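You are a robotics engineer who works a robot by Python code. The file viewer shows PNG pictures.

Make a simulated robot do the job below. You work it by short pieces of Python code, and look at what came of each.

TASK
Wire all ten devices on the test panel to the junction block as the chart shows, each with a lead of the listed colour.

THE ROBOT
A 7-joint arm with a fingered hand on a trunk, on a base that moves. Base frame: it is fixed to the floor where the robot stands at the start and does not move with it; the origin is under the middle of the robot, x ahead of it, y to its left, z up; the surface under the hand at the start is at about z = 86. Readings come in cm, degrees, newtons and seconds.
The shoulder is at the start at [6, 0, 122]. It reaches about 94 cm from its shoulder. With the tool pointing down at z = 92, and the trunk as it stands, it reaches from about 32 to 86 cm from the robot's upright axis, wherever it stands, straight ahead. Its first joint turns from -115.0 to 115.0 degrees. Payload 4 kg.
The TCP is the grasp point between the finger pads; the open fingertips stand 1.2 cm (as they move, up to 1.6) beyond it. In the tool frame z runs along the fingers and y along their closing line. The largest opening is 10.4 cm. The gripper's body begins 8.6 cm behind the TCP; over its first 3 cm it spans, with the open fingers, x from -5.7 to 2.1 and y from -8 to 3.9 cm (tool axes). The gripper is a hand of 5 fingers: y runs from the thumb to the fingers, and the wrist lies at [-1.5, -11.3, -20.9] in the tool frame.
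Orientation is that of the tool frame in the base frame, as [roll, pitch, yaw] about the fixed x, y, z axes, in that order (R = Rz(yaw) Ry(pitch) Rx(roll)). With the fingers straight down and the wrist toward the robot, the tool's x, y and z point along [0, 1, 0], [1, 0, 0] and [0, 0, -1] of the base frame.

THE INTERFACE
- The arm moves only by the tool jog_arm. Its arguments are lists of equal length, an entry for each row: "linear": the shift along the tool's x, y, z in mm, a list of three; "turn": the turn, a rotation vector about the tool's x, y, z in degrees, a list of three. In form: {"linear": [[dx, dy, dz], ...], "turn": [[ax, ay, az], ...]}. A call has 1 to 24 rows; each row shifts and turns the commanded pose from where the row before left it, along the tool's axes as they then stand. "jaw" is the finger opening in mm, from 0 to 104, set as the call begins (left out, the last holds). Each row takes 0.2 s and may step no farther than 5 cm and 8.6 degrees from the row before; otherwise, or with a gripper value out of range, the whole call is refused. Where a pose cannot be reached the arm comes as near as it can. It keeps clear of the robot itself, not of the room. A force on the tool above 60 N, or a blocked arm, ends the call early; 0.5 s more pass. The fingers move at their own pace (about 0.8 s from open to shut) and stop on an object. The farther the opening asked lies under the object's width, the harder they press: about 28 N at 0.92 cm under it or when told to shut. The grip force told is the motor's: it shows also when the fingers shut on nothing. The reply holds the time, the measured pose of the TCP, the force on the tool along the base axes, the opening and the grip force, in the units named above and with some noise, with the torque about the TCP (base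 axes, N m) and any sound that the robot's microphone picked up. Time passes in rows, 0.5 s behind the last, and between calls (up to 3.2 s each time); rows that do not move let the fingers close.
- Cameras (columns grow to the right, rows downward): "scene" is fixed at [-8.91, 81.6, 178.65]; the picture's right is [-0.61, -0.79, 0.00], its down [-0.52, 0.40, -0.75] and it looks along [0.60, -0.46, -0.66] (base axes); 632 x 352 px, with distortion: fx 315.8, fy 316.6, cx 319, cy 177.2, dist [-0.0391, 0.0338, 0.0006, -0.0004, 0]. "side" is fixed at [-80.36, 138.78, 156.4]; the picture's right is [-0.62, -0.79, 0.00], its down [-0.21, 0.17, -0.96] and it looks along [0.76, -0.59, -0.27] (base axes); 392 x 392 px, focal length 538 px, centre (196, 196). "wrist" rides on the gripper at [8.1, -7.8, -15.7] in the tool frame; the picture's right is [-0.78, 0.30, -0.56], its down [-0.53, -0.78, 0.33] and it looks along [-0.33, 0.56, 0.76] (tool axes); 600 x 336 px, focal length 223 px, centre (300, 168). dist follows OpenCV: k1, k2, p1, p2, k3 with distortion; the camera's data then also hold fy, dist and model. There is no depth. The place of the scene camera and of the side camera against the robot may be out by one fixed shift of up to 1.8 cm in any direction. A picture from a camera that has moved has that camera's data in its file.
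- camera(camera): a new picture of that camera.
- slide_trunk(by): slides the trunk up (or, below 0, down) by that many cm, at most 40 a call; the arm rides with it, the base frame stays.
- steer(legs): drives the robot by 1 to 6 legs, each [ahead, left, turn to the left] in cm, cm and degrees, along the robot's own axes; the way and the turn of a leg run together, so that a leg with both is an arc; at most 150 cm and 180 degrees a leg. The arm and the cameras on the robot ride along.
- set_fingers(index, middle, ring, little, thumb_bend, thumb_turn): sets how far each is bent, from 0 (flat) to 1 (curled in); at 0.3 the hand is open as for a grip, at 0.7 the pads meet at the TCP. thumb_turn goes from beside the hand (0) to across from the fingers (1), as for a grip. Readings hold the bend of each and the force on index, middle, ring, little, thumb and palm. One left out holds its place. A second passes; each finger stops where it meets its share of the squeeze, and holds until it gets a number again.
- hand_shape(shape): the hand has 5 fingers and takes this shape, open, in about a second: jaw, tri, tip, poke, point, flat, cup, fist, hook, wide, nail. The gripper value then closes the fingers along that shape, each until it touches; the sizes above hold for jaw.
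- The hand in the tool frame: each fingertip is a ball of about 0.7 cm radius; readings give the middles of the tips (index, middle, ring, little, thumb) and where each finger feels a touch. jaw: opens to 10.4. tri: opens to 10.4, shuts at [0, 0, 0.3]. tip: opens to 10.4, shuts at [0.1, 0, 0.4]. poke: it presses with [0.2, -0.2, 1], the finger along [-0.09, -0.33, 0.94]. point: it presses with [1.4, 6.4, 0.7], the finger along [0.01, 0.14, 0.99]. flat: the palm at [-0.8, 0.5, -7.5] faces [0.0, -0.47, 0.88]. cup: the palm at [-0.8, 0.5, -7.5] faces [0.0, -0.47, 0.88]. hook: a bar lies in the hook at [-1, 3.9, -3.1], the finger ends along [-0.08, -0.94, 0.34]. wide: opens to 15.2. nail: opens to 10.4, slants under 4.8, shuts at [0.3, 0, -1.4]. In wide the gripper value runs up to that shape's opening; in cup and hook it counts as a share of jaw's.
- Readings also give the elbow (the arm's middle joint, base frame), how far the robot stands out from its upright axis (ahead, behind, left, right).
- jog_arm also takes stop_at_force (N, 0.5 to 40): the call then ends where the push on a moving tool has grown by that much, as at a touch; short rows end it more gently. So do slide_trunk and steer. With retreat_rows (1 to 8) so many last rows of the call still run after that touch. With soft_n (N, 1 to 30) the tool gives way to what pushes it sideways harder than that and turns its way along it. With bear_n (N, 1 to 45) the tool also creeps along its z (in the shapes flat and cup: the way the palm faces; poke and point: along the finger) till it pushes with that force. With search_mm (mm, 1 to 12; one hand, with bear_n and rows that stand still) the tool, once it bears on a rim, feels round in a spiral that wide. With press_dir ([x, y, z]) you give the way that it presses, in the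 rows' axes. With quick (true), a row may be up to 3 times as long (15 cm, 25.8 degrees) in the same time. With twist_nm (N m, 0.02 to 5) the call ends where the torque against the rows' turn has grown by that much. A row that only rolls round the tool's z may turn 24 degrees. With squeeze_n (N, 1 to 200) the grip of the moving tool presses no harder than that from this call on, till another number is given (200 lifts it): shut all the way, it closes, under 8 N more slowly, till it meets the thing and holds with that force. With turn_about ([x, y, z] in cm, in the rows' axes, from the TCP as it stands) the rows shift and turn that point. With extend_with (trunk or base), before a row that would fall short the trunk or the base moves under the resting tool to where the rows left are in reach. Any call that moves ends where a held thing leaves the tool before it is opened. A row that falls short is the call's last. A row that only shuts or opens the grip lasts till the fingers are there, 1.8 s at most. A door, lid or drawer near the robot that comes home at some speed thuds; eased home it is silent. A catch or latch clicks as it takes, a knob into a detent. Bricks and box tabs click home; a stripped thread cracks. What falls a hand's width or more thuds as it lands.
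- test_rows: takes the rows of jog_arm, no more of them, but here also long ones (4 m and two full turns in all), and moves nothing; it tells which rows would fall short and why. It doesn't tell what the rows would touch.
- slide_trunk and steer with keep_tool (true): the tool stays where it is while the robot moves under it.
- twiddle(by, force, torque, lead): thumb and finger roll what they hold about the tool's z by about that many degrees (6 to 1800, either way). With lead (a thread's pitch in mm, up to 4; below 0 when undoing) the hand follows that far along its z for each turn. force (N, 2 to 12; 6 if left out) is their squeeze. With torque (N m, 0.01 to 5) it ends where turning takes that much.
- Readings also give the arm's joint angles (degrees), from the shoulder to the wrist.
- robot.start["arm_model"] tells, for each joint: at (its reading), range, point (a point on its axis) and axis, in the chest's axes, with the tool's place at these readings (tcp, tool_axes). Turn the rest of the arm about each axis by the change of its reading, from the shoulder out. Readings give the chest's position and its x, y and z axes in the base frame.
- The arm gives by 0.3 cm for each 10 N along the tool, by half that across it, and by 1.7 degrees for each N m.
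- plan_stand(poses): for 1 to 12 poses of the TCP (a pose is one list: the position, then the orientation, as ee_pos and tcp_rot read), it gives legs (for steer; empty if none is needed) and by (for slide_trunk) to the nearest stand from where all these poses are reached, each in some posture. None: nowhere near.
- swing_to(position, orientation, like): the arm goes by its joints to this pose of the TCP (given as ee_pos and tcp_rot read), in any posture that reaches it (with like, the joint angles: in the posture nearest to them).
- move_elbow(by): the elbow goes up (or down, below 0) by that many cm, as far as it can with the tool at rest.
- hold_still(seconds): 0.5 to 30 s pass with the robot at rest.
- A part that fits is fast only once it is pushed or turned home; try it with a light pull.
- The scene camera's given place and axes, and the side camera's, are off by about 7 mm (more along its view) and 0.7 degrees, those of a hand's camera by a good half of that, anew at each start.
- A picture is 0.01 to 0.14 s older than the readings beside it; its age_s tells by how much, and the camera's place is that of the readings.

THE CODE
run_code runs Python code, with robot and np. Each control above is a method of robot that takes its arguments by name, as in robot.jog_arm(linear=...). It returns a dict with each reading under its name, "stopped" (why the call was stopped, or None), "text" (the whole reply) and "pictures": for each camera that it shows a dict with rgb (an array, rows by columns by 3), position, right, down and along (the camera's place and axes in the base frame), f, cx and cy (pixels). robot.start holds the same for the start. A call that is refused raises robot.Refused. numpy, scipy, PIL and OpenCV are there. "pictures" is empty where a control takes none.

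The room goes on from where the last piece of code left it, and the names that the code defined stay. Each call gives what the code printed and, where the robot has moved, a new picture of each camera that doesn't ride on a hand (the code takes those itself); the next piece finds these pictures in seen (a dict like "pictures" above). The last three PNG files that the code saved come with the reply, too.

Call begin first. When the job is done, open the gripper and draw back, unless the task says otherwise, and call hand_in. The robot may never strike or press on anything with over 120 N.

Request:
begin()

```text
The code runs in /workdir/runs/start0.
t: 0.0
ee_pos: [38.61, -28.7, 119.92]
tcp_rot: [-180.0, 0.0, 90.0]
wrist_force: [-0.6, -0.2, 0.6]
ft_torque: [0.02, -0.03, 0.0]
gripper_width: 10.38
finger_force: 0.2
shape: jaw
bend: [0.3, 0.3, 0.3, 0.3, 0.3, 0.97]
finger forces: [0.0, 0.1, 0.0, 0.0, 0.0, 0.0]
fingertips: [[0.63, 5.83, 0.3], [-1.17, 5.84, 0.41], [-2.72, 5.89, 0.03], [-4.28, 5.73, -2.02], [0.0, -5.96, 0.19]]
joint angles: [51.7, 9.0, -3.5, 107.6, 42.0, 48.6, -79.5]
elbow: [9.38, -4.29, 156.69]
trunk travel left (down, up): [-80.0, 19.0]
robot x, y, heading: [0.03, 0.07, -0.5]
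stands out: [46.2, 27.6, 27.6, 35.3]
chest position: [-0.07, 0.01, 122.0]
chest axes: [[1.0, 0.0, -0.0006], [0.0, 1.0, 0.0001], [0.0006, -0.0001, 1.0]]
at 0 s; pictures: scene, side
```

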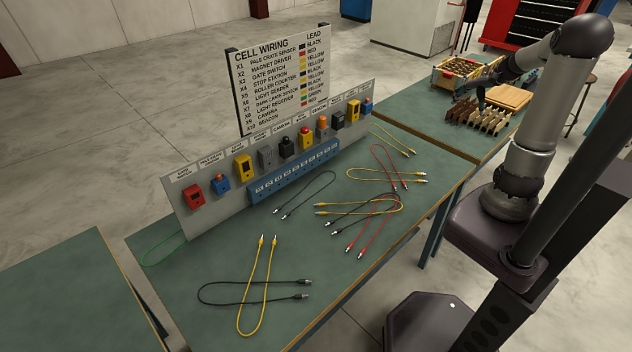

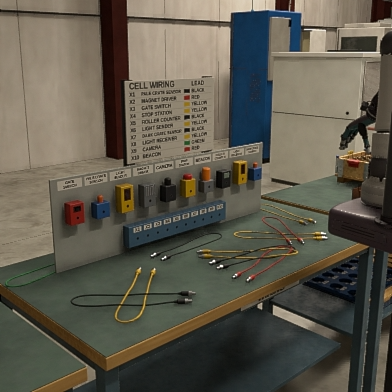

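```python
import time
from PIL import Image
print(robot.start.keys())
for k,v in robot.start.items():
    if k not in('pictures','text'): print(k,v)
for k,p in robot.start['pictures'].items():
    print(k,{a:b for a,b in p.items() if a!='rgb'})
def save(rgb,name,s=1,box=None):
    im=Image.fromarray(rgb)
    if box: im=im.crop(box)
    if s!=1: im=im.resize((int(im.width*s),int(im.height*s)),Image.LANCZOS)
    im.save(name)
save(robot.start['pictures']['scene']['rgb'],'a.png',4,(120,10,470,350))
save(robot.start['pictures']['side']['rgb'],'b.png',4,(0,60,392,350))
r=robot.camera(camera='wrist')
print(r['text'])
save(r['pictures']['wrist']['rgb'],'c.png',2)
```

```text
dict_keys(['stopped', 'text', 't', 'ee_pos', 'tcp_rot', 'wrist_force', 'ft_torque', 'gripper_width', 'finger_force', 'shape', 'bend', 'finger forces', 'fingertips', 'joint angles', 'elbow', 'trunk travel left (down, up)', 'robot x, y, heading', 'stands out', 'chest position', 'chest axes', 'pictures', 'arm_model'])
stopped None
t 0.0
ee_pos [38.61, -28.7, 119.92]
tcp_rot [-180.0, 0.0, 90.0]
wrist_force [-0.6, -0.2, 0.6]
ft_torque [0.02, -0.03, 0.0]
gripper_width 10.38
finger_force 0.2
shape jaw
bend [0.3, 0.3, 0.3, 0.3, 0.3, 0.97]
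finger forces [0.0, 0.1, 0.0, 0.0, 0.0, 0.0]
fingertips [[0.63, 5.83, 0.3], [-1.17, 5.84, 0.41], [-2.72, 5.89, 0.03], [-4.28, 5.73, -2.02], [0.0, -5.96, 0.19]]
joint angles [51.7, 9.0, -3.5, 107.6, 42.0, 48.6, -79.5]
elbow [9.38, -4.29, 156.69]
trunk travel left (down, up) [-80.0, 19.0]
robot x, y, heading [0.03, 0.07, -0.5]
stands out [46.2, 27.6, 27.6, 35.3]
chest position [-0.07, 0.01, 122.0]
chest axes [[1.0, 0.0, -0.0006], [0.0, 1.0, 0.0001], [0.0006, -0.0001, 1.0]]
arm_model {'at': [51.67, 8.97, -3.54, 107.55, 42.0, 48.56, -79.48], 'range': [[-112.0, 112.0], [-18.0, 155.0], [-147.0, 147.0], [2.0, 152.0], [-164.0, 164.0], [-115.0, 115.0], [-172.0, 172.0]], 'point': [[5.93, 0.02, -9.98], [5.92, 0.02, 0.02], [6.93, -1.27, 10.39], [9.28, -4.26, 34.59], [14.97, -12.51, 29.6], [27.06, -30.06, 18.99], [31.28, -30.06, 13.4]], 'axis': [[0.0006, -0.0001, -1.0], [0.7845, 0.6202, 0.0004], [0.0961, -0.1222, 0.9878], [0.8208, 0.5711, -0.0092], [0.5079, -0.7371, -0.4458], [0.7849, 0.1827, 0.5921], [0.6023, -0.0002, -0.7983]], 'slides': [False, False, False, False, False, False, False], 'tcp': [38.42, -28.56, -1.93], 'tool_axes': [[0.0, 1.0, -0.0002], [1.0, 0.0, 0.0006], [0.0006, -0.0002, -1.0]]}
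scene {'position': array([ -8.91,  81.6 , 178.65]), 'right': array([-0.6097, -0.7927,  0.    ]), 'down': array([-0.5203,  0.4002, -0.7544]), 'along': array([ 0.598 , -0.4599, -0.6564]), 'f': 315.8, 'cx': 319.0, 'cy': 177.2, 'fy': 316.6, 'dist': array([-0.0391,  0.0338,  0.0006, -0.0004,  0.    ]), 'model': 'radial', 'age_s': 0.093}
wrist {'position': array([ 30.83, -20.37, 135.59]), 'right': array([ 0.2956, -0.7759,  0.5574]), 'down': array([-0.7774, -0.5346, -0.3318]), 'along': array([ 0.5553, -0.3352, -0.7611]), 'f': 223.0, 'cx': 300.0, 'cy': 168.0, 'age_s': 0.068}
side {'position': array([-80.36, 138.78, 156.4 ]), 'right': array([-0.6165, -0.7874,  0.    ]), 'down': array([-0.2108,  0.165 , -0.9635]), 'along': array([ 0.7587, -0.594 , -0.2677]), 'f': 538.5, 'cx': 196.0, 'cy': 196.0, 'age_s': 0.09}
taken
at 0 s; pictures: a.png, b.png, c.png
```

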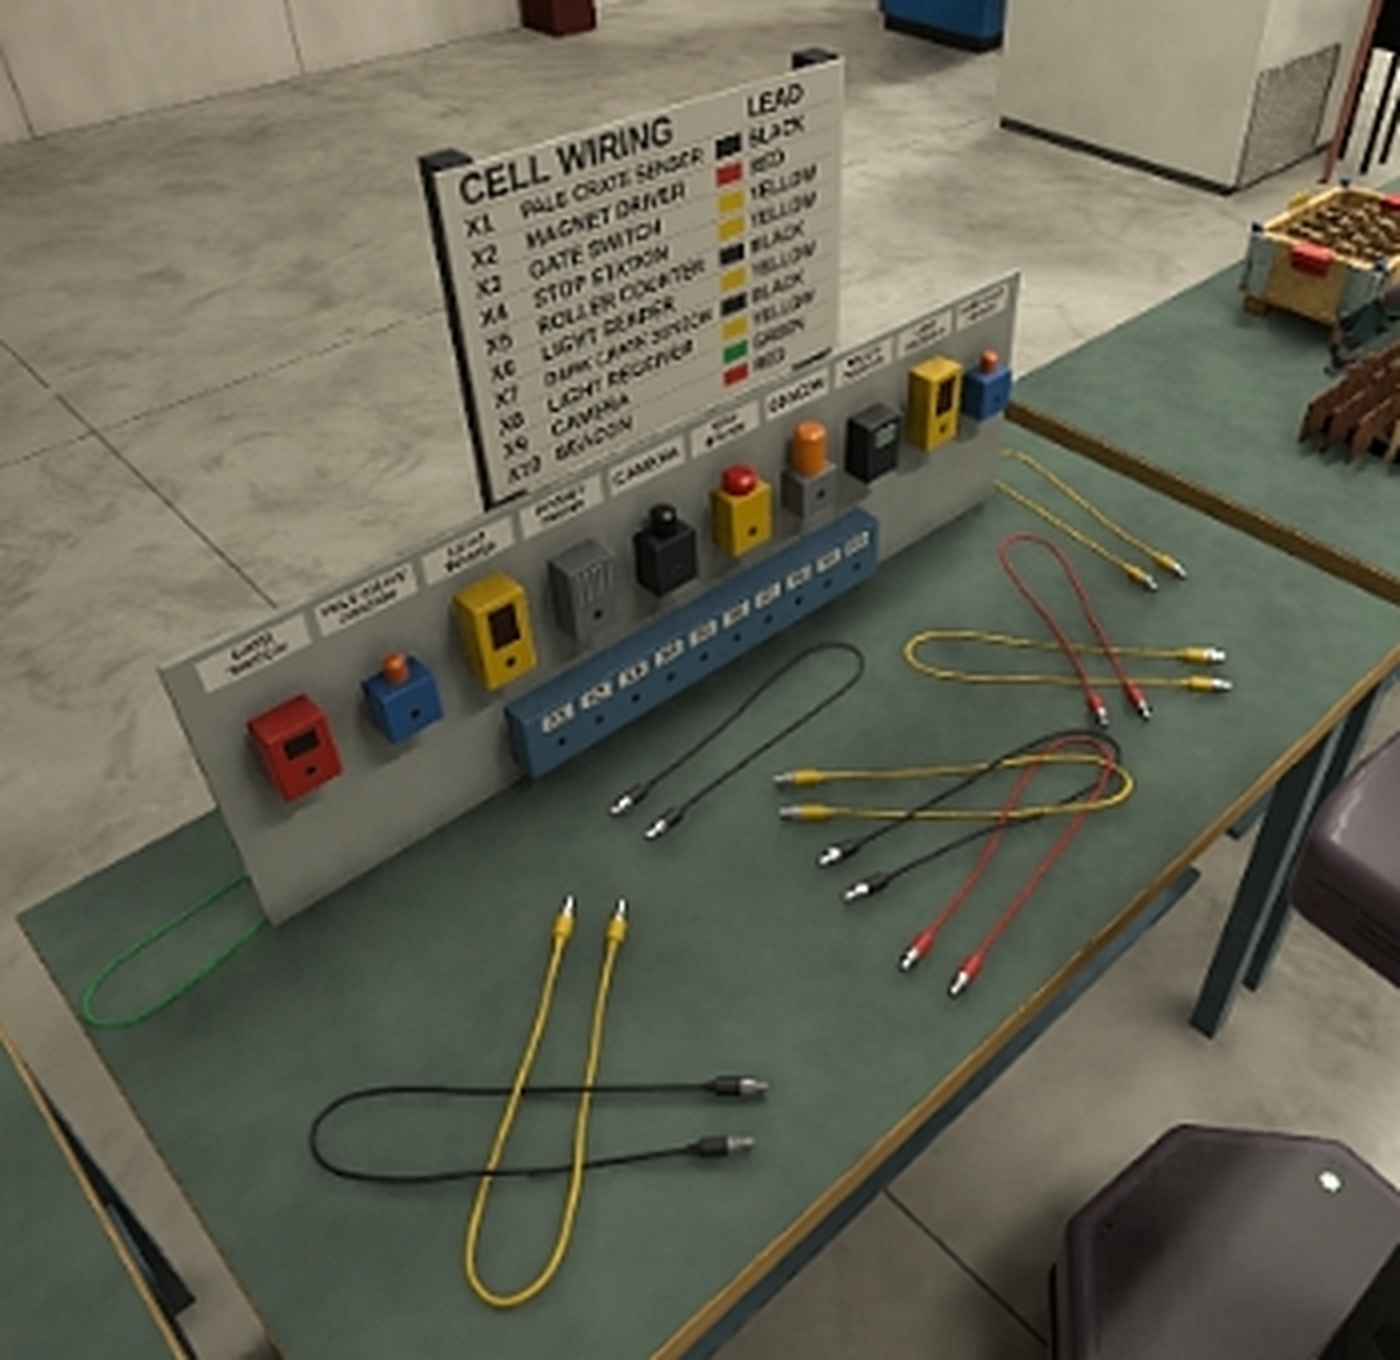

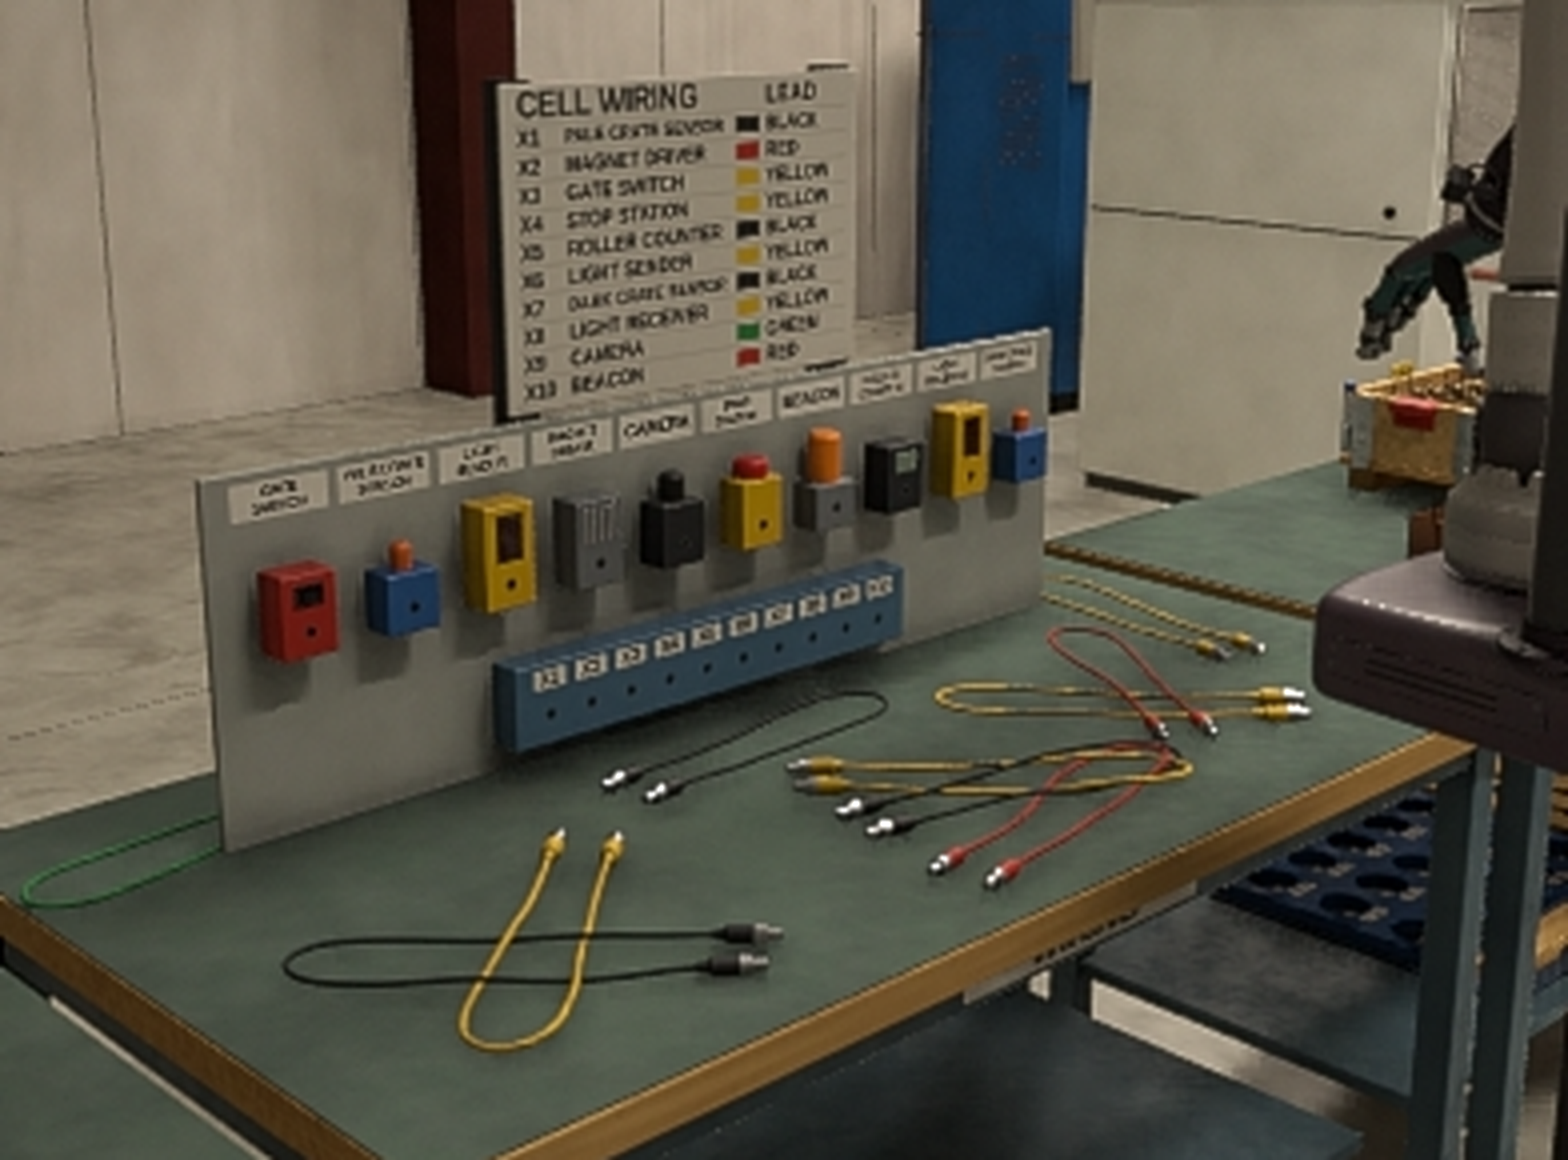

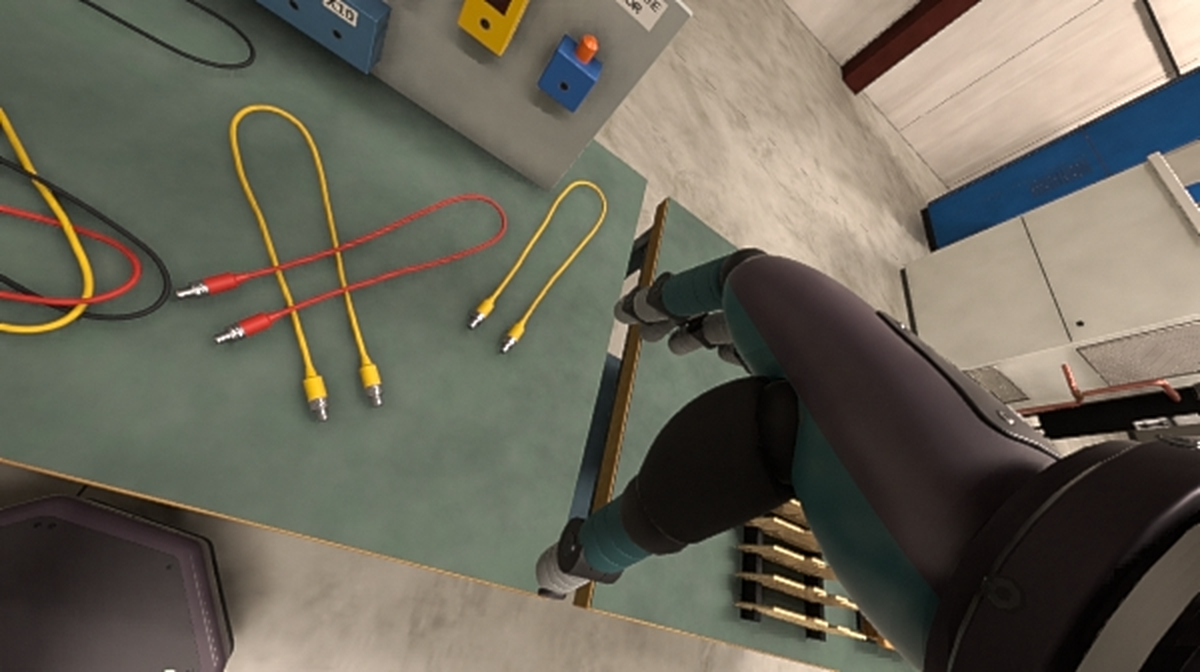

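```python
import cv2
from scipy.spatial.transform import Rotation as Ro
np.set_printoptions(precision=2,suppress=True,linewidth=160)
def Rof(rpy): return Ro.from_euler('xyz',rpy,degrees=True).as_matrix()
def rpyof(R): return Ro.from_matrix(R).as_euler('xyz',degrees=True)
def unit(v): v=np.array(v,float); return v/np.linalg.norm(v)
def ray(c,u,v):
    f=c['f'];fy=c.get('fy',f)
    if 'dist' in c:
        K=np.array([[f,0,c['cx']],[0,fy,c['cy']],[0,0,1]])
        x,y=cv2.undistortPoints(np.array([[[u,v]]],float),K,np.array(c['dist']))[0,0]
    else: x,y=(u-c['cx'])/f,(v-c['cy'])/fy
    return np.array(c['position'],float),unit(np.array(c['along'])+x*np.array(c['right'])+y*np.array(c['down']))
def onz(c,u,v,z=86):
    o,d=ray(c,u,v); return o+d*(z-o[2])/d[2]
def onplane(c,u,v,p,n):
    o,d=ray(c,u,v); return o+d*np.dot(np.array(p)-o,n)/np.dot(d,n)
def proj(c,P):
    P=np.atleast_2d(P)-np.array(c['position'])
    x=P@c['right'];y=P@c['down'];z=P@c['along']
    x=x/z;y=y/z
    if 'dist' in c:
        k1,k2,p1,p2,k3=c['dist'];r2=x*x+y*y
        s=1+k1*r2+k2*r2**2+k3*r2**3
        x,y=x*s+2*p1*x*y+p2*(r2+2*x*x),y*s+p1*(r2+2*y*y)+2*p2*x*y
    return np.squeeze(np.c_[c['cx']+c['f']*x,c['cy']+c.get('fy',c['f'])*y])
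def tri(rays):
    A=np.zeros((3,3));b=np.zeros(3)
    for o,d in rays:
        M=np.eye(3)-np.outer(d,d);A+=M;b+=M@o
    p=np.linalg.solve(A,b)
    return p,[np.linalg.norm(np.cross(p-o,d)) for o,d in rays]
sc=robot.start['pictures']['scene'];sd=robot.start['pictures']['side'];w0=r['pictures']['wrist']
S=lambda x,y:(120+x/4,10+y/4)
D=lambda x,y:(x/4,60+y/4)
for n,a,b in [('panel BL',(275,925),(225,852)),('panel TL',(160,667),(197,482)),('panel TR',(1020,272),(1050,328)),('panel BR',(985,505),(1040,603)),('X1',(562,741),(551,713)),('X10',(857,567),(878,618)),('gate',(310,770),(311,631)),('dark',(1000,398),(1032,461)),('chartTL',(437,170),(497,85)),('chartTR',(843,58),(857,70))]:
    print(n,tri([ray(sc,*S(*a)),ray(sd,*D(*b))]))
for n,a in [('table corner far left',(18,915)),('front1',(650,1358)),('front2',(1398,640)),('left',(275,1345)),('green loop',(85,1005)),('g1',(247,880)),('g2',(262,925)),('plugY',(567,915)),('plugY',(618,918)),('K',(735,1086)),('K',(722,1145))]:
    print(n,onz(sc,*S(*a)))
print(onz(w0,551/2,188/2), onz(w0,648/2,178/2),onz(w0,0,460/2),onz(w0,560/2,593/2))
```

```text
panel BL (array([75.85, 75.27, 85.68]), [np.float64(0.8760660644564293), np.float64(0.8760660644564364)])
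panel TL (array([ 75.51,  75.44, 116.92]), [np.float64(0.9545616560599945), np.float64(0.9545616560600054)])
panel TR (array([ 89.9 , -30.5 , 114.96]), [np.float64(1.4184005017189643), np.float64(1.4184005017189418)])
panel BR (array([ 86.91, -26.56,  84.35]), [np.float64(1.9719629137523127), np.float64(1.9719629137523151)])
X1 (array([75.85, 44.33, 90.67]), [np.float64(1.1617029120458788), np.float64(1.161702912045867)])
X10 (array([81.67,  1.21, 89.46]), [np.float64(1.2724062952344906), np.float64(1.272406295234549)])
gate (array([ 72.45,  68.28, 104.1 ]), [np.float64(1.023157773817288), np.float64(1.0231577738173026)])
dark (array([ 86.1 , -24.93, 101.3 ]), [np.float64(1.1447971771127117), np.float64(1.1447971771126861)])
chartTL (array([ 79.63,  45.17, 145.68]), [np.float64(1.0686294188920222), np.float64(1.0686294188920389)])
chartTR (array([ 87.43,   0.1 , 144.6 ]), [np.float64(1.4535360277762597), np.float64(1.4535360277762794)])
table corner far left [91.89 94.44 86.  ]
front1 [24.3  68.78 86.  ]
front2 [ 37.07 -41.63  86.  ]
left [40.89 89.08 86.  ]
green loop [77.98 92.13 86.  ]
g1 [83.08 76.14 86.  ]
g2 [77.06 76.88 86.  ]
plugY [61.14 54.16 86.  ]
plugY [58.01 50.63 86.  ]
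K [37.69 52.01 86.  ]
K [34.14 55.79 86.  ]
[ 85.19 -25.42  86.  ] [104.12 -39.86  86.  ] [29.02 -3.05 86.  ] [ 34.83 -48.75  86.  ]
at 0 s; pictures: none, as the robot has not moved
```

```python
print(r.keys())
ST={'last':robot.start}
def upd(r):
    ST['last']=r; return r
def pose(r=None):
    r=r or ST['last']; return np.array(r['ee_pos'],float),Rof(r['tcp_rot'])
def brief(r=None,tag=''):
    r=r or ST['last']
    print(tag,'t',r['t'],'pos',r['ee_pos'],'rot',r['tcp_rot'],'F',r['wrist_force'],'w',r['gripper_width'],'ff',r['finger_force'],'stop',r['stopped'])
def still(s=0.5): return upd(robot.hold_still(seconds=s))
def mkrows(p0,R0,wps,step=3.0,astep=6.0):
    lin=[];tur=[]
    for p1,R1 in wps:
        p1=np.array(p1,float)
        rv=Ro.from_matrix(R0.T@R1).as_rotvec()
        n=int(max(1,np.ceil(np.linalg.norm(p1-p0)/step-1e-6),np.ceil(np.degrees(np.linalg.norm(rv))/astep-1e-6)))
        Rc=R0
        for i in range(n):
            lin.append((Rc.T@(p1-p0)/n*10).tolist());tur.append(np.degrees(rv/n).tolist())
            Rc=Rc@Ro.from_rotvec(rv/n).as_matrix()
        p0,R0=p1,R1
    return lin,tur
def path(wps,step=3.0,astep=6.0,**kw):
    p0,R0=pose()
    lin,tur=mkrows(p0,R0,wps,step,astep)
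    for i in range(0,len(lin),24):
        r=upd(robot.jog_arm(linear=lin[i:i+24],turn=tur[i:i+24],**kw))
        if r['stopped']: print('STOPPED',r['stopped']);break
    return r
def go(p=None,R=None,**kw):
    p0,R0=pose()
    return path([(p0 if p is None else p,R0 if R is None else R)],**kw)
def rel(d,**kw):
    p0,R0=pose(); return go(p0+np.array(d,float),R0,**kw)
def jaw(mm,n=1,**kw): return upd(robot.jog_arm(linear=[[0,0,0]]*n,turn=[[0,0,0]]*n,jaw=mm,**kw))
def test(wps):
    p0,R0=pose(); lin,tur=mkrows(p0,R0,wps,400,170)
    return robot.test_rows(linear=lin,turn=tur)['text']
def cam(n='wrist'):
    c=robot.camera(camera=n)['pictures'][n]; c['ee']=pose(); return c
ims=[]
for sh in ['tri','tip','nail']:
    r=upd(robot.hand_shape(shape=sh)); print(sh,r['bend'],r['fingertips'],r['gripper_width'])
    for w in [40,25,14]:
        r=jaw(w); print(w,r['bend'],r['fingertips'],r['gripper_width'])
    ims.append(np.hstack([cam()['rgb'],cv2.resize(cam('side')['rgb'][90:170,312:392],(336,336),interpolation=cv2.INTER_CUBIC)]))
save(np.vstack(ims),'a.png',1.5)
print(r['text'])
```

```text
dict_keys(['stopped', 'text', 'taken', 'pictures'])
tri [0.31, 0.3, 0.92, 0.92, 0.3, 0.97] [[0.92, 5.81, 0.28], [-0.87, 5.91, 0.45], [-2.56, -0.8, -4.97], [-3.69, -0.92, -5.61], [0.0, -5.96, 0.19]] 10.23
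40 [0.55, 0.55, 0.95, 0.96, 0.56, 1.0] [[0.9, 2.74, 0.4], [-0.89, 2.75, 0.43], [-2.5, -0.72, -5.56], [-3.62, -0.81, -6.18], [-0.03, -2.82, 0.32]] 3.89
25 [0.61, 0.6, 0.95, 0.96, 0.61, 1.0] [[0.97, 1.93, 0.38], [-0.96, 2.02, 0.38], [-2.46, -0.66, -5.53], [-3.73, -0.86, -6.12], [0.06, -2.13, 0.29]] 2.46
14 [0.65, 0.65, 0.95, 0.96, 0.65, 1.0] [[0.95, 1.36, 0.38], [-0.89, 1.36, 0.4], [-2.49, -0.68, -5.61], [-3.57, -0.83, -6.27], [-0.05, -1.45, 0.28]] 1.37
tip [0.3, 0.9, 0.95, 0.96, 0.3, 0.98] [[0.07, 5.93, 0.18], [-0.92, -0.36, -4.22], [-2.49, -0.68, -5.61], [-3.57, -0.83, -6.27], [-0.04, -5.81, 0.24]] 10.36
40 [0.54, 0.93, 0.95, 0.96, 0.54, 1.0] [[-0.02, 2.66, 0.5], [-0.88, -0.44, -4.72], [-2.49, -0.68, -5.61], [-3.57, -0.83, -6.27], [0.06, -2.72, 0.31]] 4.03
25 [0.62, 0.93, 0.95, 0.96, 0.62, 1.0] [[-0.11, 1.72, 0.3], [-0.88, -0.44, -4.72], [-2.52, -0.76, -5.47], [-3.57, -0.83, -6.27], [-0.04, -1.88, 0.27]] 2.24
14 [0.7, 0.94, 0.96, 0.97, 0.65, 1.0] [[0.24, 0.83, 0.21], [-0.85, -0.4, -4.89], [-2.48, -0.78, -5.74], [-3.53, -0.83, -6.24], [0.14, -0.9, 0.09]] 1.37
nail [0.31, 0.93, 0.95, 0.96, 0.34, 0.97] [[0.08, 5.81, 0.27], [-0.89, -0.41, -4.67], [-2.53, -0.69, -5.51], [-3.56, -0.76, -6.2], [0.0, -5.78, 0.21]] 9.81
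40 [0.64, 0.93, 0.95, 0.96, 0.43, 1.0] [[0.09, 2.75, -1.36], [-0.89, -0.41, -4.67], [-2.53, -0.69, -5.51], [-3.56, -0.76, -6.2], [0.11, -2.81, -1.53]] 4.08
25 [0.71, 0.93, 0.95, 0.96, 0.5, 1.0] [[0.18, 2.02, -1.35], [-0.89, -0.41, -4.67], [-2.53, -0.69, -5.51], [-3.63, -0.84, -6.07], [0.24, -2.01, -1.44]] 2.43
14 [0.73, 0.93, 0.95, 0.96, 0.5, 1.0] [[0.28, 1.39, -1.33], [-0.89, -0.41, -4.67], [-2.53, -0.69, -5.51], [-3.69, -0.74, -6.24], [0.29, -1.47, -1.53]] 1.36
t: 15.6
ee_pos: [38.63, -28.56, 119.99]
tcp_rot: [-179.9, 0.0, 90.0]
wrist_force: [0.5, 0.1, 0.5]
mean force: [0.07, 0.28, -0.05]
ft_torque: [-0.01, 0.02, 0.0]
gripper_width: 1.36
finger_force: 0.0
shape: nail
bend: [0.73, 0.93, 0.95, 0.96, 0.5, 1.0]
finger forces: [0.0, 0.0, 0.0, 0.1, 0.0, 0.0]
fingertips: [[0.28, 1.39, -1.33], [-0.89, -0.41, -4.67], [-2.53, -0.69, -5.51], [-3.69, -0.74, -6.24], [0.29, -1.47, -1.53]]
joint angles: [51.7, 8.9, -3.6, 107.6, 41.9, 48.6, -79.5]
elbow: [9.21, -4.22, 156.43]
joints allow a turn about the tool's z of: [30.0, -150.0]
trunk travel left (down, up): [-80.0, 19.0]
robot x, y, heading: [0.03, 0.07, -0.5]
stands out: [44.3, 27.6, 27.6, 35.2]
chest position: [-0.07, 0.01, 122.0]
chest axes: [[1.0, 0.0, -0.0006], [0.0, 1.0, 0.0001], [0.0006, -0.0001, 1.0]]
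at 16 s; pictures: scene, side, a.png
```

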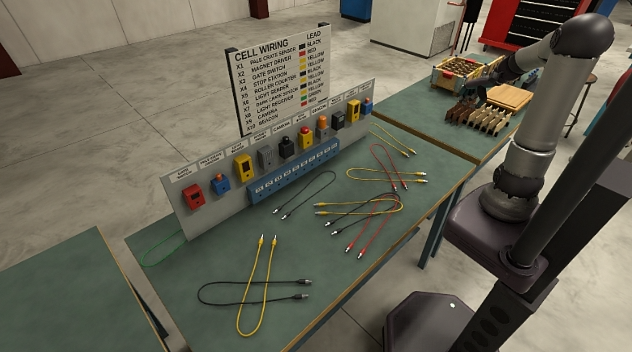

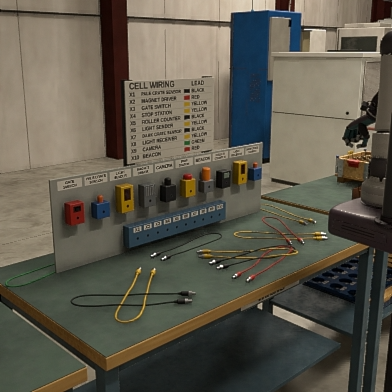

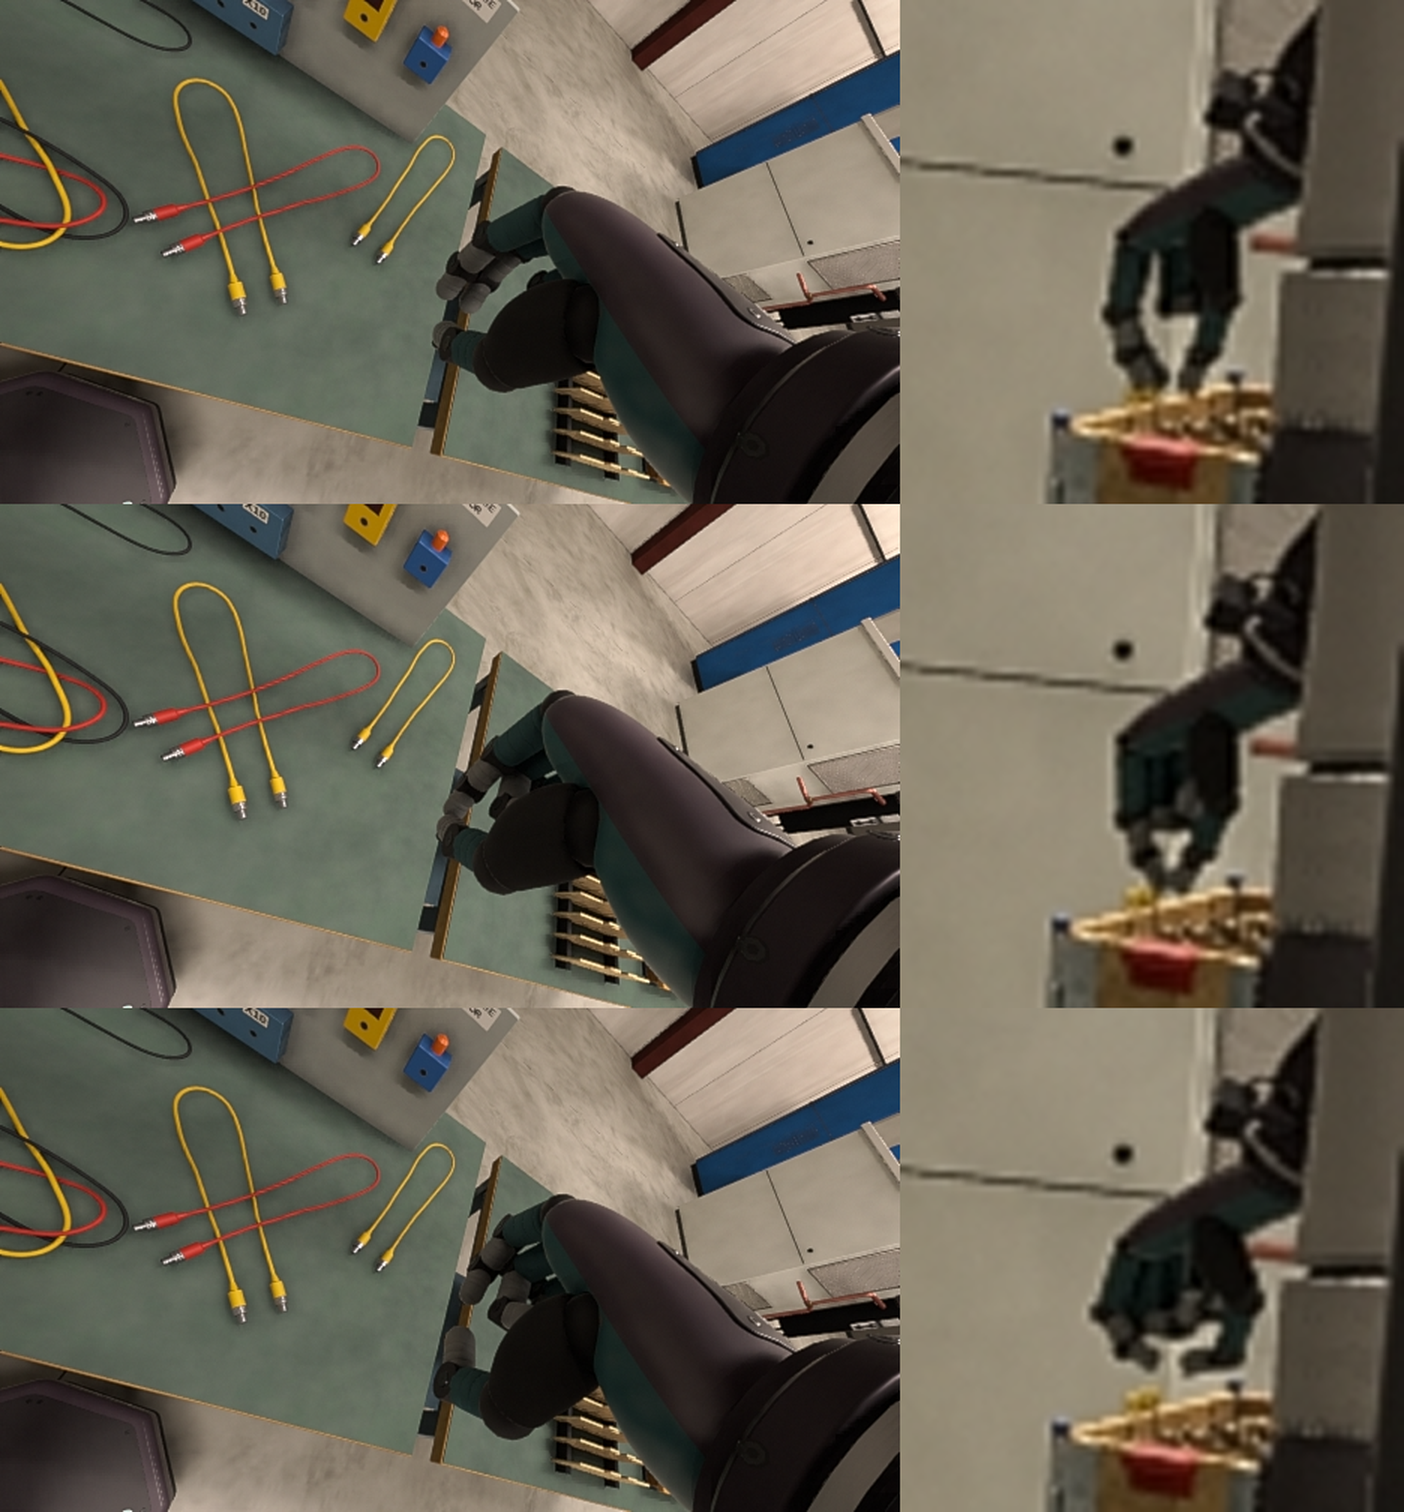

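```python
AM=robot.start['arm_model']
QAT=np.array(AM['at']);QR=np.array(AM['range']);QP=np.array(AM['point']);QA=np.array([unit(a) for a in AM['axis']])
TCP0=np.array(AM['tcp']);TA0=np.array(AM['tool_axes']).T
def rodr(a,t):
    K=np.array([[0,-a[2],a[1]],[a[2],0,-a[0]],[-a[1],a[0],0]]);return np.eye(3)+np.sin(t)*K+(1-np.cos(t))*K@K
def fk(q,full=False):
    R=np.eye(3);t=np.zeros(3);pts=[];axs=[]
    for i in range(7):
        pts.append(R@QP[i]+t);axs.append(R@QA[i])
        Ri=rodr(QA[i],np.radians(q[i]-QAT[i]))
        t=R@(QP[i]-Ri@QP[i])+t;R=R@Ri
    if full: return R@TCP0+t,R@TA0,np.array(pts),np.array(axs)
    return R@TCP0+t,R@TA0
def chest(r=None):
    r=r or ST['last']; return np.array(r['chest position']),np.array(r['chest axes']).T
def ik(p,R,q0,ch=None,it=60,center=0.0):
    cp,cR=ch if ch is not None else chest()
    p=cR.T@(np.array(p)-cp);R=cR.T@R
    q=np.array(q0,float)
    mid=QR.mean(1);half=(QR[:,1]-QR[:,0])/2
    for k in range(it):
        pp,RR,pts,axs=fk(q,True)
        e=np.r_[(p-pp)/30,Ro.from_matrix(R@RR.T).as_rotvec()]
        if np.linalg.norm(e)<1e-3 and (center==0 or k>it//2):break
        J=np.vstack([np.cross(axs,pp-pts).T/30,axs.T])
        Jp=J.T@np.linalg.inv(J@J.T+2e-3*np.eye(6))
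        dq=Jp@e
        if center and k<=it//2: dq+=(np.eye(7)-Jp@J)@(-center*((q-mid)/half)**5)
        m=np.abs(dq).max()
        if m>0.3:dq*=0.3/m
        q=np.clip(q+np.degrees(dq),QR[:,0],QR[:,1])
    pp,RR,pts,axs=fk(q,True)
    e=np.r_[(p-pp)/30,Ro.from_matrix(R@RR.T).as_rotvec()]
    return q,np.linalg.norm(e),(pts@cR.T+cp)
def margin(q): return np.minimum(q-QR[:,0],QR[:,1]-q).min()
# camera in tool frame
p0,R0=pose(robot.start)
CP=np.array([8.1,-7.8,-15.7]);CR=np.array([[-0.78,0.30,-0.56],[-0.53,-0.78,0.33],[-0.33,0.56,0.76]]).T
c=cam();p0,R0=pose()
CP=R0.T@(c['position']-p0);CR=R0.T@np.c_[c['right'],c['down'],c['along']]
print(CP,CR)
ang=np.radians(7.0)
NN=np.array([np.cos(ang),np.sin(ang),0]);LL=np.array([-np.sin(ang),np.cos(ang),0]);UP=np.array([0,0,1.])
def Rgrip(d,a,roll=0):
    # plug direction d (horizontal), plug along (cos a,0,sin a) in tool frame; roll about plug axis
    d=unit(d);dn=-UP-np.dot(-UP,d)*d;dn=unit(dn)
    a=np.radians(a)
    x=np.cos(a)*d-np.sin(a)*dn;z=np.sin(a)*d+np.cos(a)*dn
    R=np.c_[x,np.cross(z,x),z]
    return rodr(d,np.radians(roll))@R
q0=np.array(ST['last']['joint angles'])
rng=np.random.default_rng(0)
def iks(p,R,ch=None,n=12):
    out=[]
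    for i in range(n):
        qq=np.array(ST['last']['joint angles']) if i==0 else QR[:,0]+(QR[:,1]-QR[:,0])*(0.15+0.7*rng.random(7))
        q,e,pts=ik(p,R,qq,ch,it=80,center=0.3)
        if e<5e-3 and not any(np.abs(q-o[0]).max()<25 for o in out): out.append((q,margin(q),pts[3],pts[5]))
    return out
for a in (30,135):
  for P in ([76,0,90.5],[76,20,90.5],[76,-20,90.5]):
    print(a,P)
    for o in iks(P,Rgrip(NN,a)): print('   ',o[0].round(0),round(o[1]),o[2].round(0),o[3].round(0))
```

```text
[  8.17  -7.89 -15.62] [[-0.78 -0.53 -0.33]
 [ 0.3  -0.78  0.56]
 [-0.56  0.33  0.76]]
30 [76, 0, 90.5]
    [  8.  78.  35.  63.  78. -59. -21.] 56 [ 40.  -5. 129.] [ 63.  10. 108.]
    [-42.  98. -77.  63.  59.  37.  90.] 57 [ 32.  23. 117.] [ 63.  10. 108.]
    [-34.  83. -49.  63.   7.  27. 118.] 54 [ 35.  19. 126.] [ 63.  10. 108.]
    [  11.   79.   40.   63. -106.   62.  158.] 14 [ 40.  -6. 128.] [ 63.  10. 108.]
    [ -42.  107.  -91.   63. -103.  -45.  -95.] 48 [ 31.  23. 112.] [ 63.  10. 108.]
30 [76, 20, 90.5]
    [-16.  86.  35.  39.  89. -71. -25.] 37 [ 39.  10. 124.] [ 63.  30. 108.]
    [-26.  83.   4.  39. -59.  61. 152.] 20 [ 37.  15. 126.] [ 63.  30. 108.]
    [ -8. 101.  83.  39.  43. -86. -32.] 29 [ 40.   5. 116.] [ 63.  30. 108.]
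    [-47. 100. -80.  39.  42.  57. 120.] 37 [ 29.  25. 116.] [ 63.  30. 108.]
30 [76, -20, 90.5]
    [ 28.  78.  36.  63.  72. -46. -31.] 61 [ 36. -16. 129.] [ 63. -10. 108.]
    [-14.  84. -50.  63.  33.  15.  81.] 61 [ 40.   9. 126.] [ 63. -10. 108.]
    [ 40.  92.  67.  63.  48. -62. -42.] 53 [ 33. -22. 121.] [ 63. -10. 108.]
    [ -5.  76. -29.  63. -31.  15. 127.] 45 [ 40.   3. 130.] [ 63. -10. 108.]
    [ -20.   94.  -71.   63. -107.  -25. -121.] 51 [ 39.  12. 119.] [ 63. -10. 108.]
135 [76, 0, 90.5]
135 [76, 20, 90.5]
135 [76, -20, 90.5]
at 16 s; pictures: none, as the robot has not moved
```

```python
upd(robot.hand_shape(shape='tri'));jaw(30)
def campose(pos,target,rot=0):
    a=unit(np.array(target)-np.array(pos));rt=unit(np.cross(a,UP));dn=np.cross(a,rt)
    Rc=rodr(a,np.radians(rot))@np.c_[rt,dn,a]
    R=Rc@CR.T
    u,s,vt=np.linalg.svd(R);R=u@vt
    return np.array(pos)-R@CP,R
def sim(wps,q=None,ch=None,verbose=True):
    p0,R0=pose();q=np.array(ST['last']['joint angles']) if q is None else q
    mm=999;me=0
    for p1,R1 in wps:
        rv=Ro.from_matrix(R0.T@R1).as_rotvec();p1=np.array(p1,float)
        n=int(max(1,np.linalg.norm(p1-p0)/3,np.degrees(np.linalg.norm(rv))/6))
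        for i in range(1,n+1):
            q,e,pts=ik(p0+(p1-p0)*i/n,R0@Ro.from_rotvec(rv*i/n).as_matrix(),q,ch,it=12,center=0.1)
            mm=min(mm,margin(q));me=max(me,e)
        if verbose: print('  q',q.round(0),'margin',round(mm),'err',round(me,3),'elbow',pts[3].round(0),'wrist',pts[5].round(0))
        p0,R0=p1,R1
    return q
p1,R1=campose([48,-10,118],[84,-8,102])
print(p1,rpyof(R1))
sim([(p1,R1)]);print(test([(p1,R1)]))
```

```text
[ 63.94  -9.11 107.14] [141.73 -38.61  99.61]
  q [  43.   52.   19.  103.  120.   51. -126.] margin 29 err 0.0 elbow [ 26. -19. 144.] wrist [ 44. -20. 114.]
every row is in reach
fingertips at the last pose, as now bent (base frame): [[65.6, -8.8, 108.4], [65.8, -10.1, 107.4], [60.6, -14.2, 108.7], [60.4, -15.4, 108.3], [62.2, -8.4, 106.0]]
at 18 s; pictures: scene, side
```

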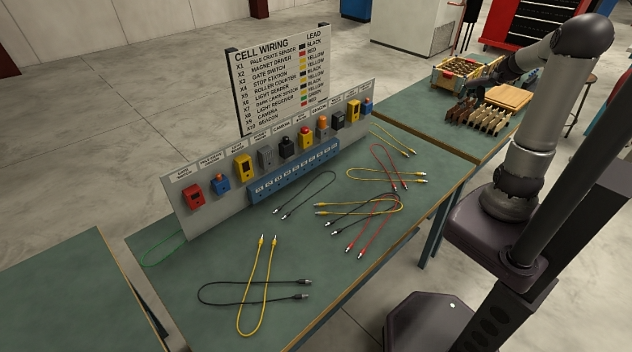

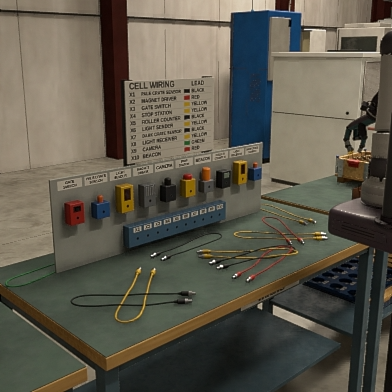

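```python
r=go(p1,R1);brief();still();print(ST['last']['joint angles'])
V=[]
c=cam();V.append(c);save(c['rgb'],'a.png',2.5)
p0,R0=pose();print(R0.T@(c['position']-p0))
```

```text
t 21.3 pos [64.06, -9.18, 107.13] rot [141.9, -38.9, 99.7] F [0.7, 0.6, 0.3] w 2.88 ff 0.1 stop None
[43.8, 51.3, 20.0, 104.0, 120.1, 50.9, -126.3]
[  8.3   -7.91 -15.6 ]
at 22 s; pictures: scene, side, a.png
```

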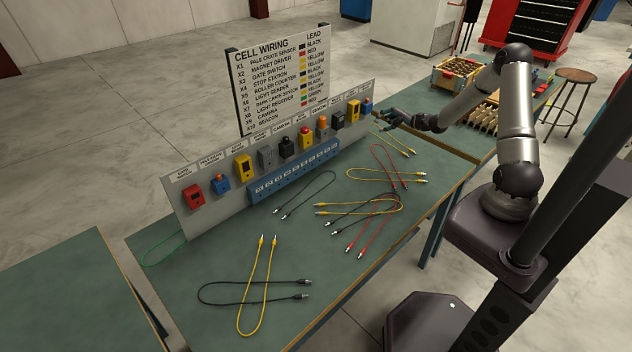

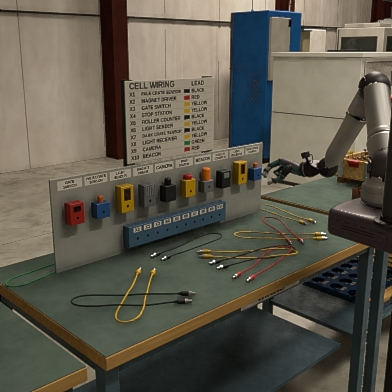

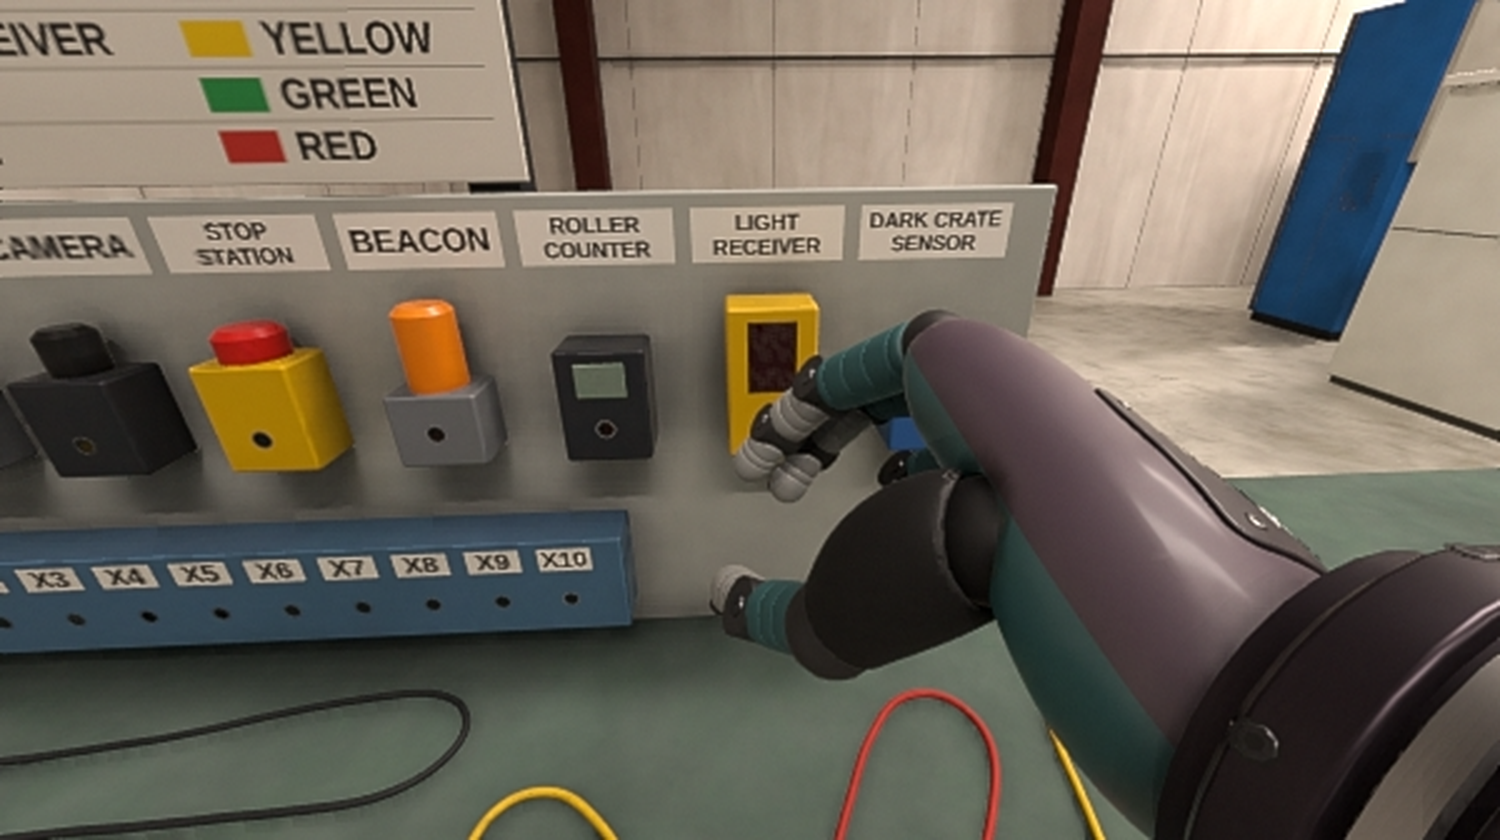

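```python
t0=time.time()
ps=[];cs=[]
for i in range(8):
    r=still();c=robot.camera(camera='wrist')['pictures']['wrist'];ps.append(r['ee_pos']+r['tcp_rot']);cs.append(np.r_[c['position'],c['along']*57.3])
print(np.array(ps));print(np.array(cs));print(time.time()-t0)
```

```text
[[ 64.07  -9.17 107.12 141.8  -38.7   99.6 ]
 [ 64.07  -9.18 107.12 141.8  -38.7   99.6 ]
 [ 64.07  -9.17 107.12 141.8  -38.8   99.6 ]
 [ 64.07  -9.17 107.12 141.8  -38.8   99.6 ]
 [ 64.07  -9.17 107.12 141.8  -38.8   99.6 ]
 [ 64.07  -9.17 107.12 141.8  -38.8   99.6 ]
 [ 64.07  -9.17 107.12 141.8  -38.8   99.6 ]
 [ 64.07  -9.17 107.12 141.8  -38.8   99.6 ]]
[[ 48.11  -9.98 118.07  52.26   3.04 -23.29]
 [ 48.11  -9.98 118.07  52.26   3.04 -23.3 ]
 [ 48.11  -9.98 118.07  52.26   3.04 -23.3 ]
 [ 48.11  -9.98 118.07  52.26   3.04 -23.3 ]
 [ 48.11  -9.98 118.07  52.26   3.04 -23.3 ]
 [ 48.11  -9.98 118.07  52.26   3.04 -23.3 ]
 [ 48.11  -9.98 118.07  52.26   3.04 -23.3 ]
 [ 48.11  -9.98 118.07  52.26   3.04 -23.3 ]]
13.515408039093018
at 26 s; pictures: scene, side
```

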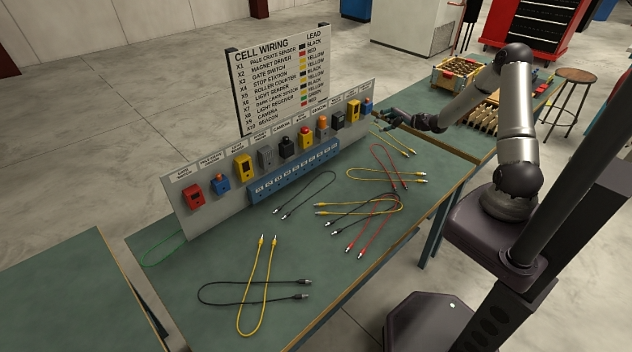

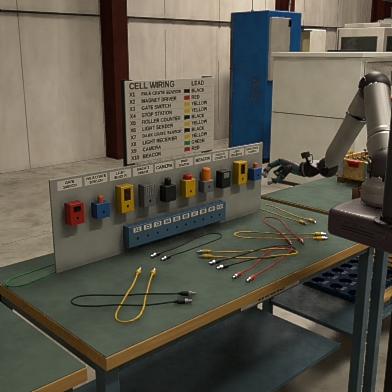

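```python
V=[]
def view(p,R,**kw):
    r=go(p,R,**kw);still();c=cam();V.append(c);return c
c=cam();V.append(c)
specs=[([52,-20,112],[85,-28,98],0),([52,2,112],[82,-6,96],-20),([50,18,116],[80,10,98],-30),([54,14,118],[80,10,90],-60)]
wps=[campose(*s) for s in specs]
wps+= [(np.array([66,8,104.]),Rgrip(NN,40)),(np.array([68,-12,106.]),Rgrip(NN,45))]
for w in wps: print(w[0])
sim(wps)
```

```text
[ 67.79 -23.82 101.57]
[ 66.58  -3.1  100.41]
[ 63.99  12.49 103.88]
[ 65.16   9.26 102.97]
[ 66.   8. 104.]
[ 68. -12. 106.]
  q [  45.   63.   13.   89.  130.   52. -128.] margin 34 err 0.0 elbow [ 28. -22. 138.] wrist [ 45. -28. 107.]
  q [   5.   52.   -8.  107.  160.   51. -143.] margin 4 err 0.001 elbow [ 34.  -2. 143.] wrist [ 46.  -8. 111.]
  q [ -54.   59.  -54.  111.  164.   40. -109.] margin 0 err 0.079 elbow [ 24.  24. 140.] wrist [ 45.   8. 117.]
  q [-40.  56. -54.  93.  98.  42. -84.] margin 0 err 0.079 elbow [ 28.  19. 142.] wrist [ 54.   4. 124.]
  q [-42.  50. -28.  95. 121. -32.  -6.] margin 0 err 0.079 elbow [ 26.  18. 144.] wrist [ 50.  17. 119.]
  q [-25.  50. -39. 100.  66. -11.  39.] margin 0 err 0.079 elbow [ 30.  11. 144.] wrist [ 51.  -3. 120.]
at 26 s; pictures: none, as the robot has not moved
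```

```python
def Rz(a): return rodr(UP,np.radians(a))
wps=[campose([52,-20,112],[85,-28,98],0),campose([54,-12,120],[84,-16,96],-30),campose([54,0,120],[82,-2,96],-45),
 (np.array([66,-6,104.]),Rgrip(NN,55,-20)),(np.array([68,-14,106.]),Rgrip(NN,45)),(np.array([68,8,102.]),Rgrip(NN,40)),(np.array([66,22,100.]),Rgrip(NN,35))]
for w in wps: print(w[0],rpyof(w[1]))
sim(wps);print(test(wps))
```

```text
[ 67.79 -23.82 101.57] [139.79 -38.43  84.01]
[ 66.68 -15.43 105.85] [162.04 -15.41  95.25]
[ 66.64  -3.35 105.8 ] [167.54  -4.97 107.36]
[ 66.  -6. 104.] [147.6  -50.33  33.03]
[ 68. -14. 106.] [180. -45.   7.]
[ 68.   8. 102.] [180. -40.   7.]
[ 66.  22. 100.] [180. -35.   7.]
  q [  45.   63.   13.   89.  130.   52. -128.] margin 34 err 0.0 elbow [ 28. -22. 138.] wrist [ 45. -28. 107.]
  q [  32.   46.    7.   90.   92.   31. -105.] margin 34 err 0.0 elbow [ 27. -13. 146.] wrist [ 50. -23. 121.]
  q [  20.   41.   10.   94.   82.   21. -104.] margin 34 err 0.0 elbow [ 28.  -8. 148.] wrist [ 53. -11. 124.]
  q [-63. 104. -80. 106. 130.   8.  27.] margin 0 err 0.254 elbow [ 21.  30. 114.] wrist [ 46.   6. 110.]
  q [-44.  87. -84. 100. 114.  32.  27.] margin 0 err 0.254 elbow [ 31.  24. 124.] wrist [ 51.  -5. 120.]
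  q [-66.  92. -84.  90.  67.  36.  86.] margin 0 err 0.254 elbow [ 20.  32. 121.] wrist [ 52.  17. 117.]
  q [-73.  95. -88.  75.  55.  54. 107.] margin 0 err 0.254 elbow [ 17.  33. 119.] wrist [ 51.  32. 116.]
every row is in reach
fingertips at the last pose, as now bent (base frame): [[67.0, 20.0, 100.2], [65.6, 19.8, 99.2], [60.6, 22.1, 103.1], [59.3, 22.1, 103.0], [65.7, 24.3, 99.8]]
at 26 s; pictures: scene, side
```

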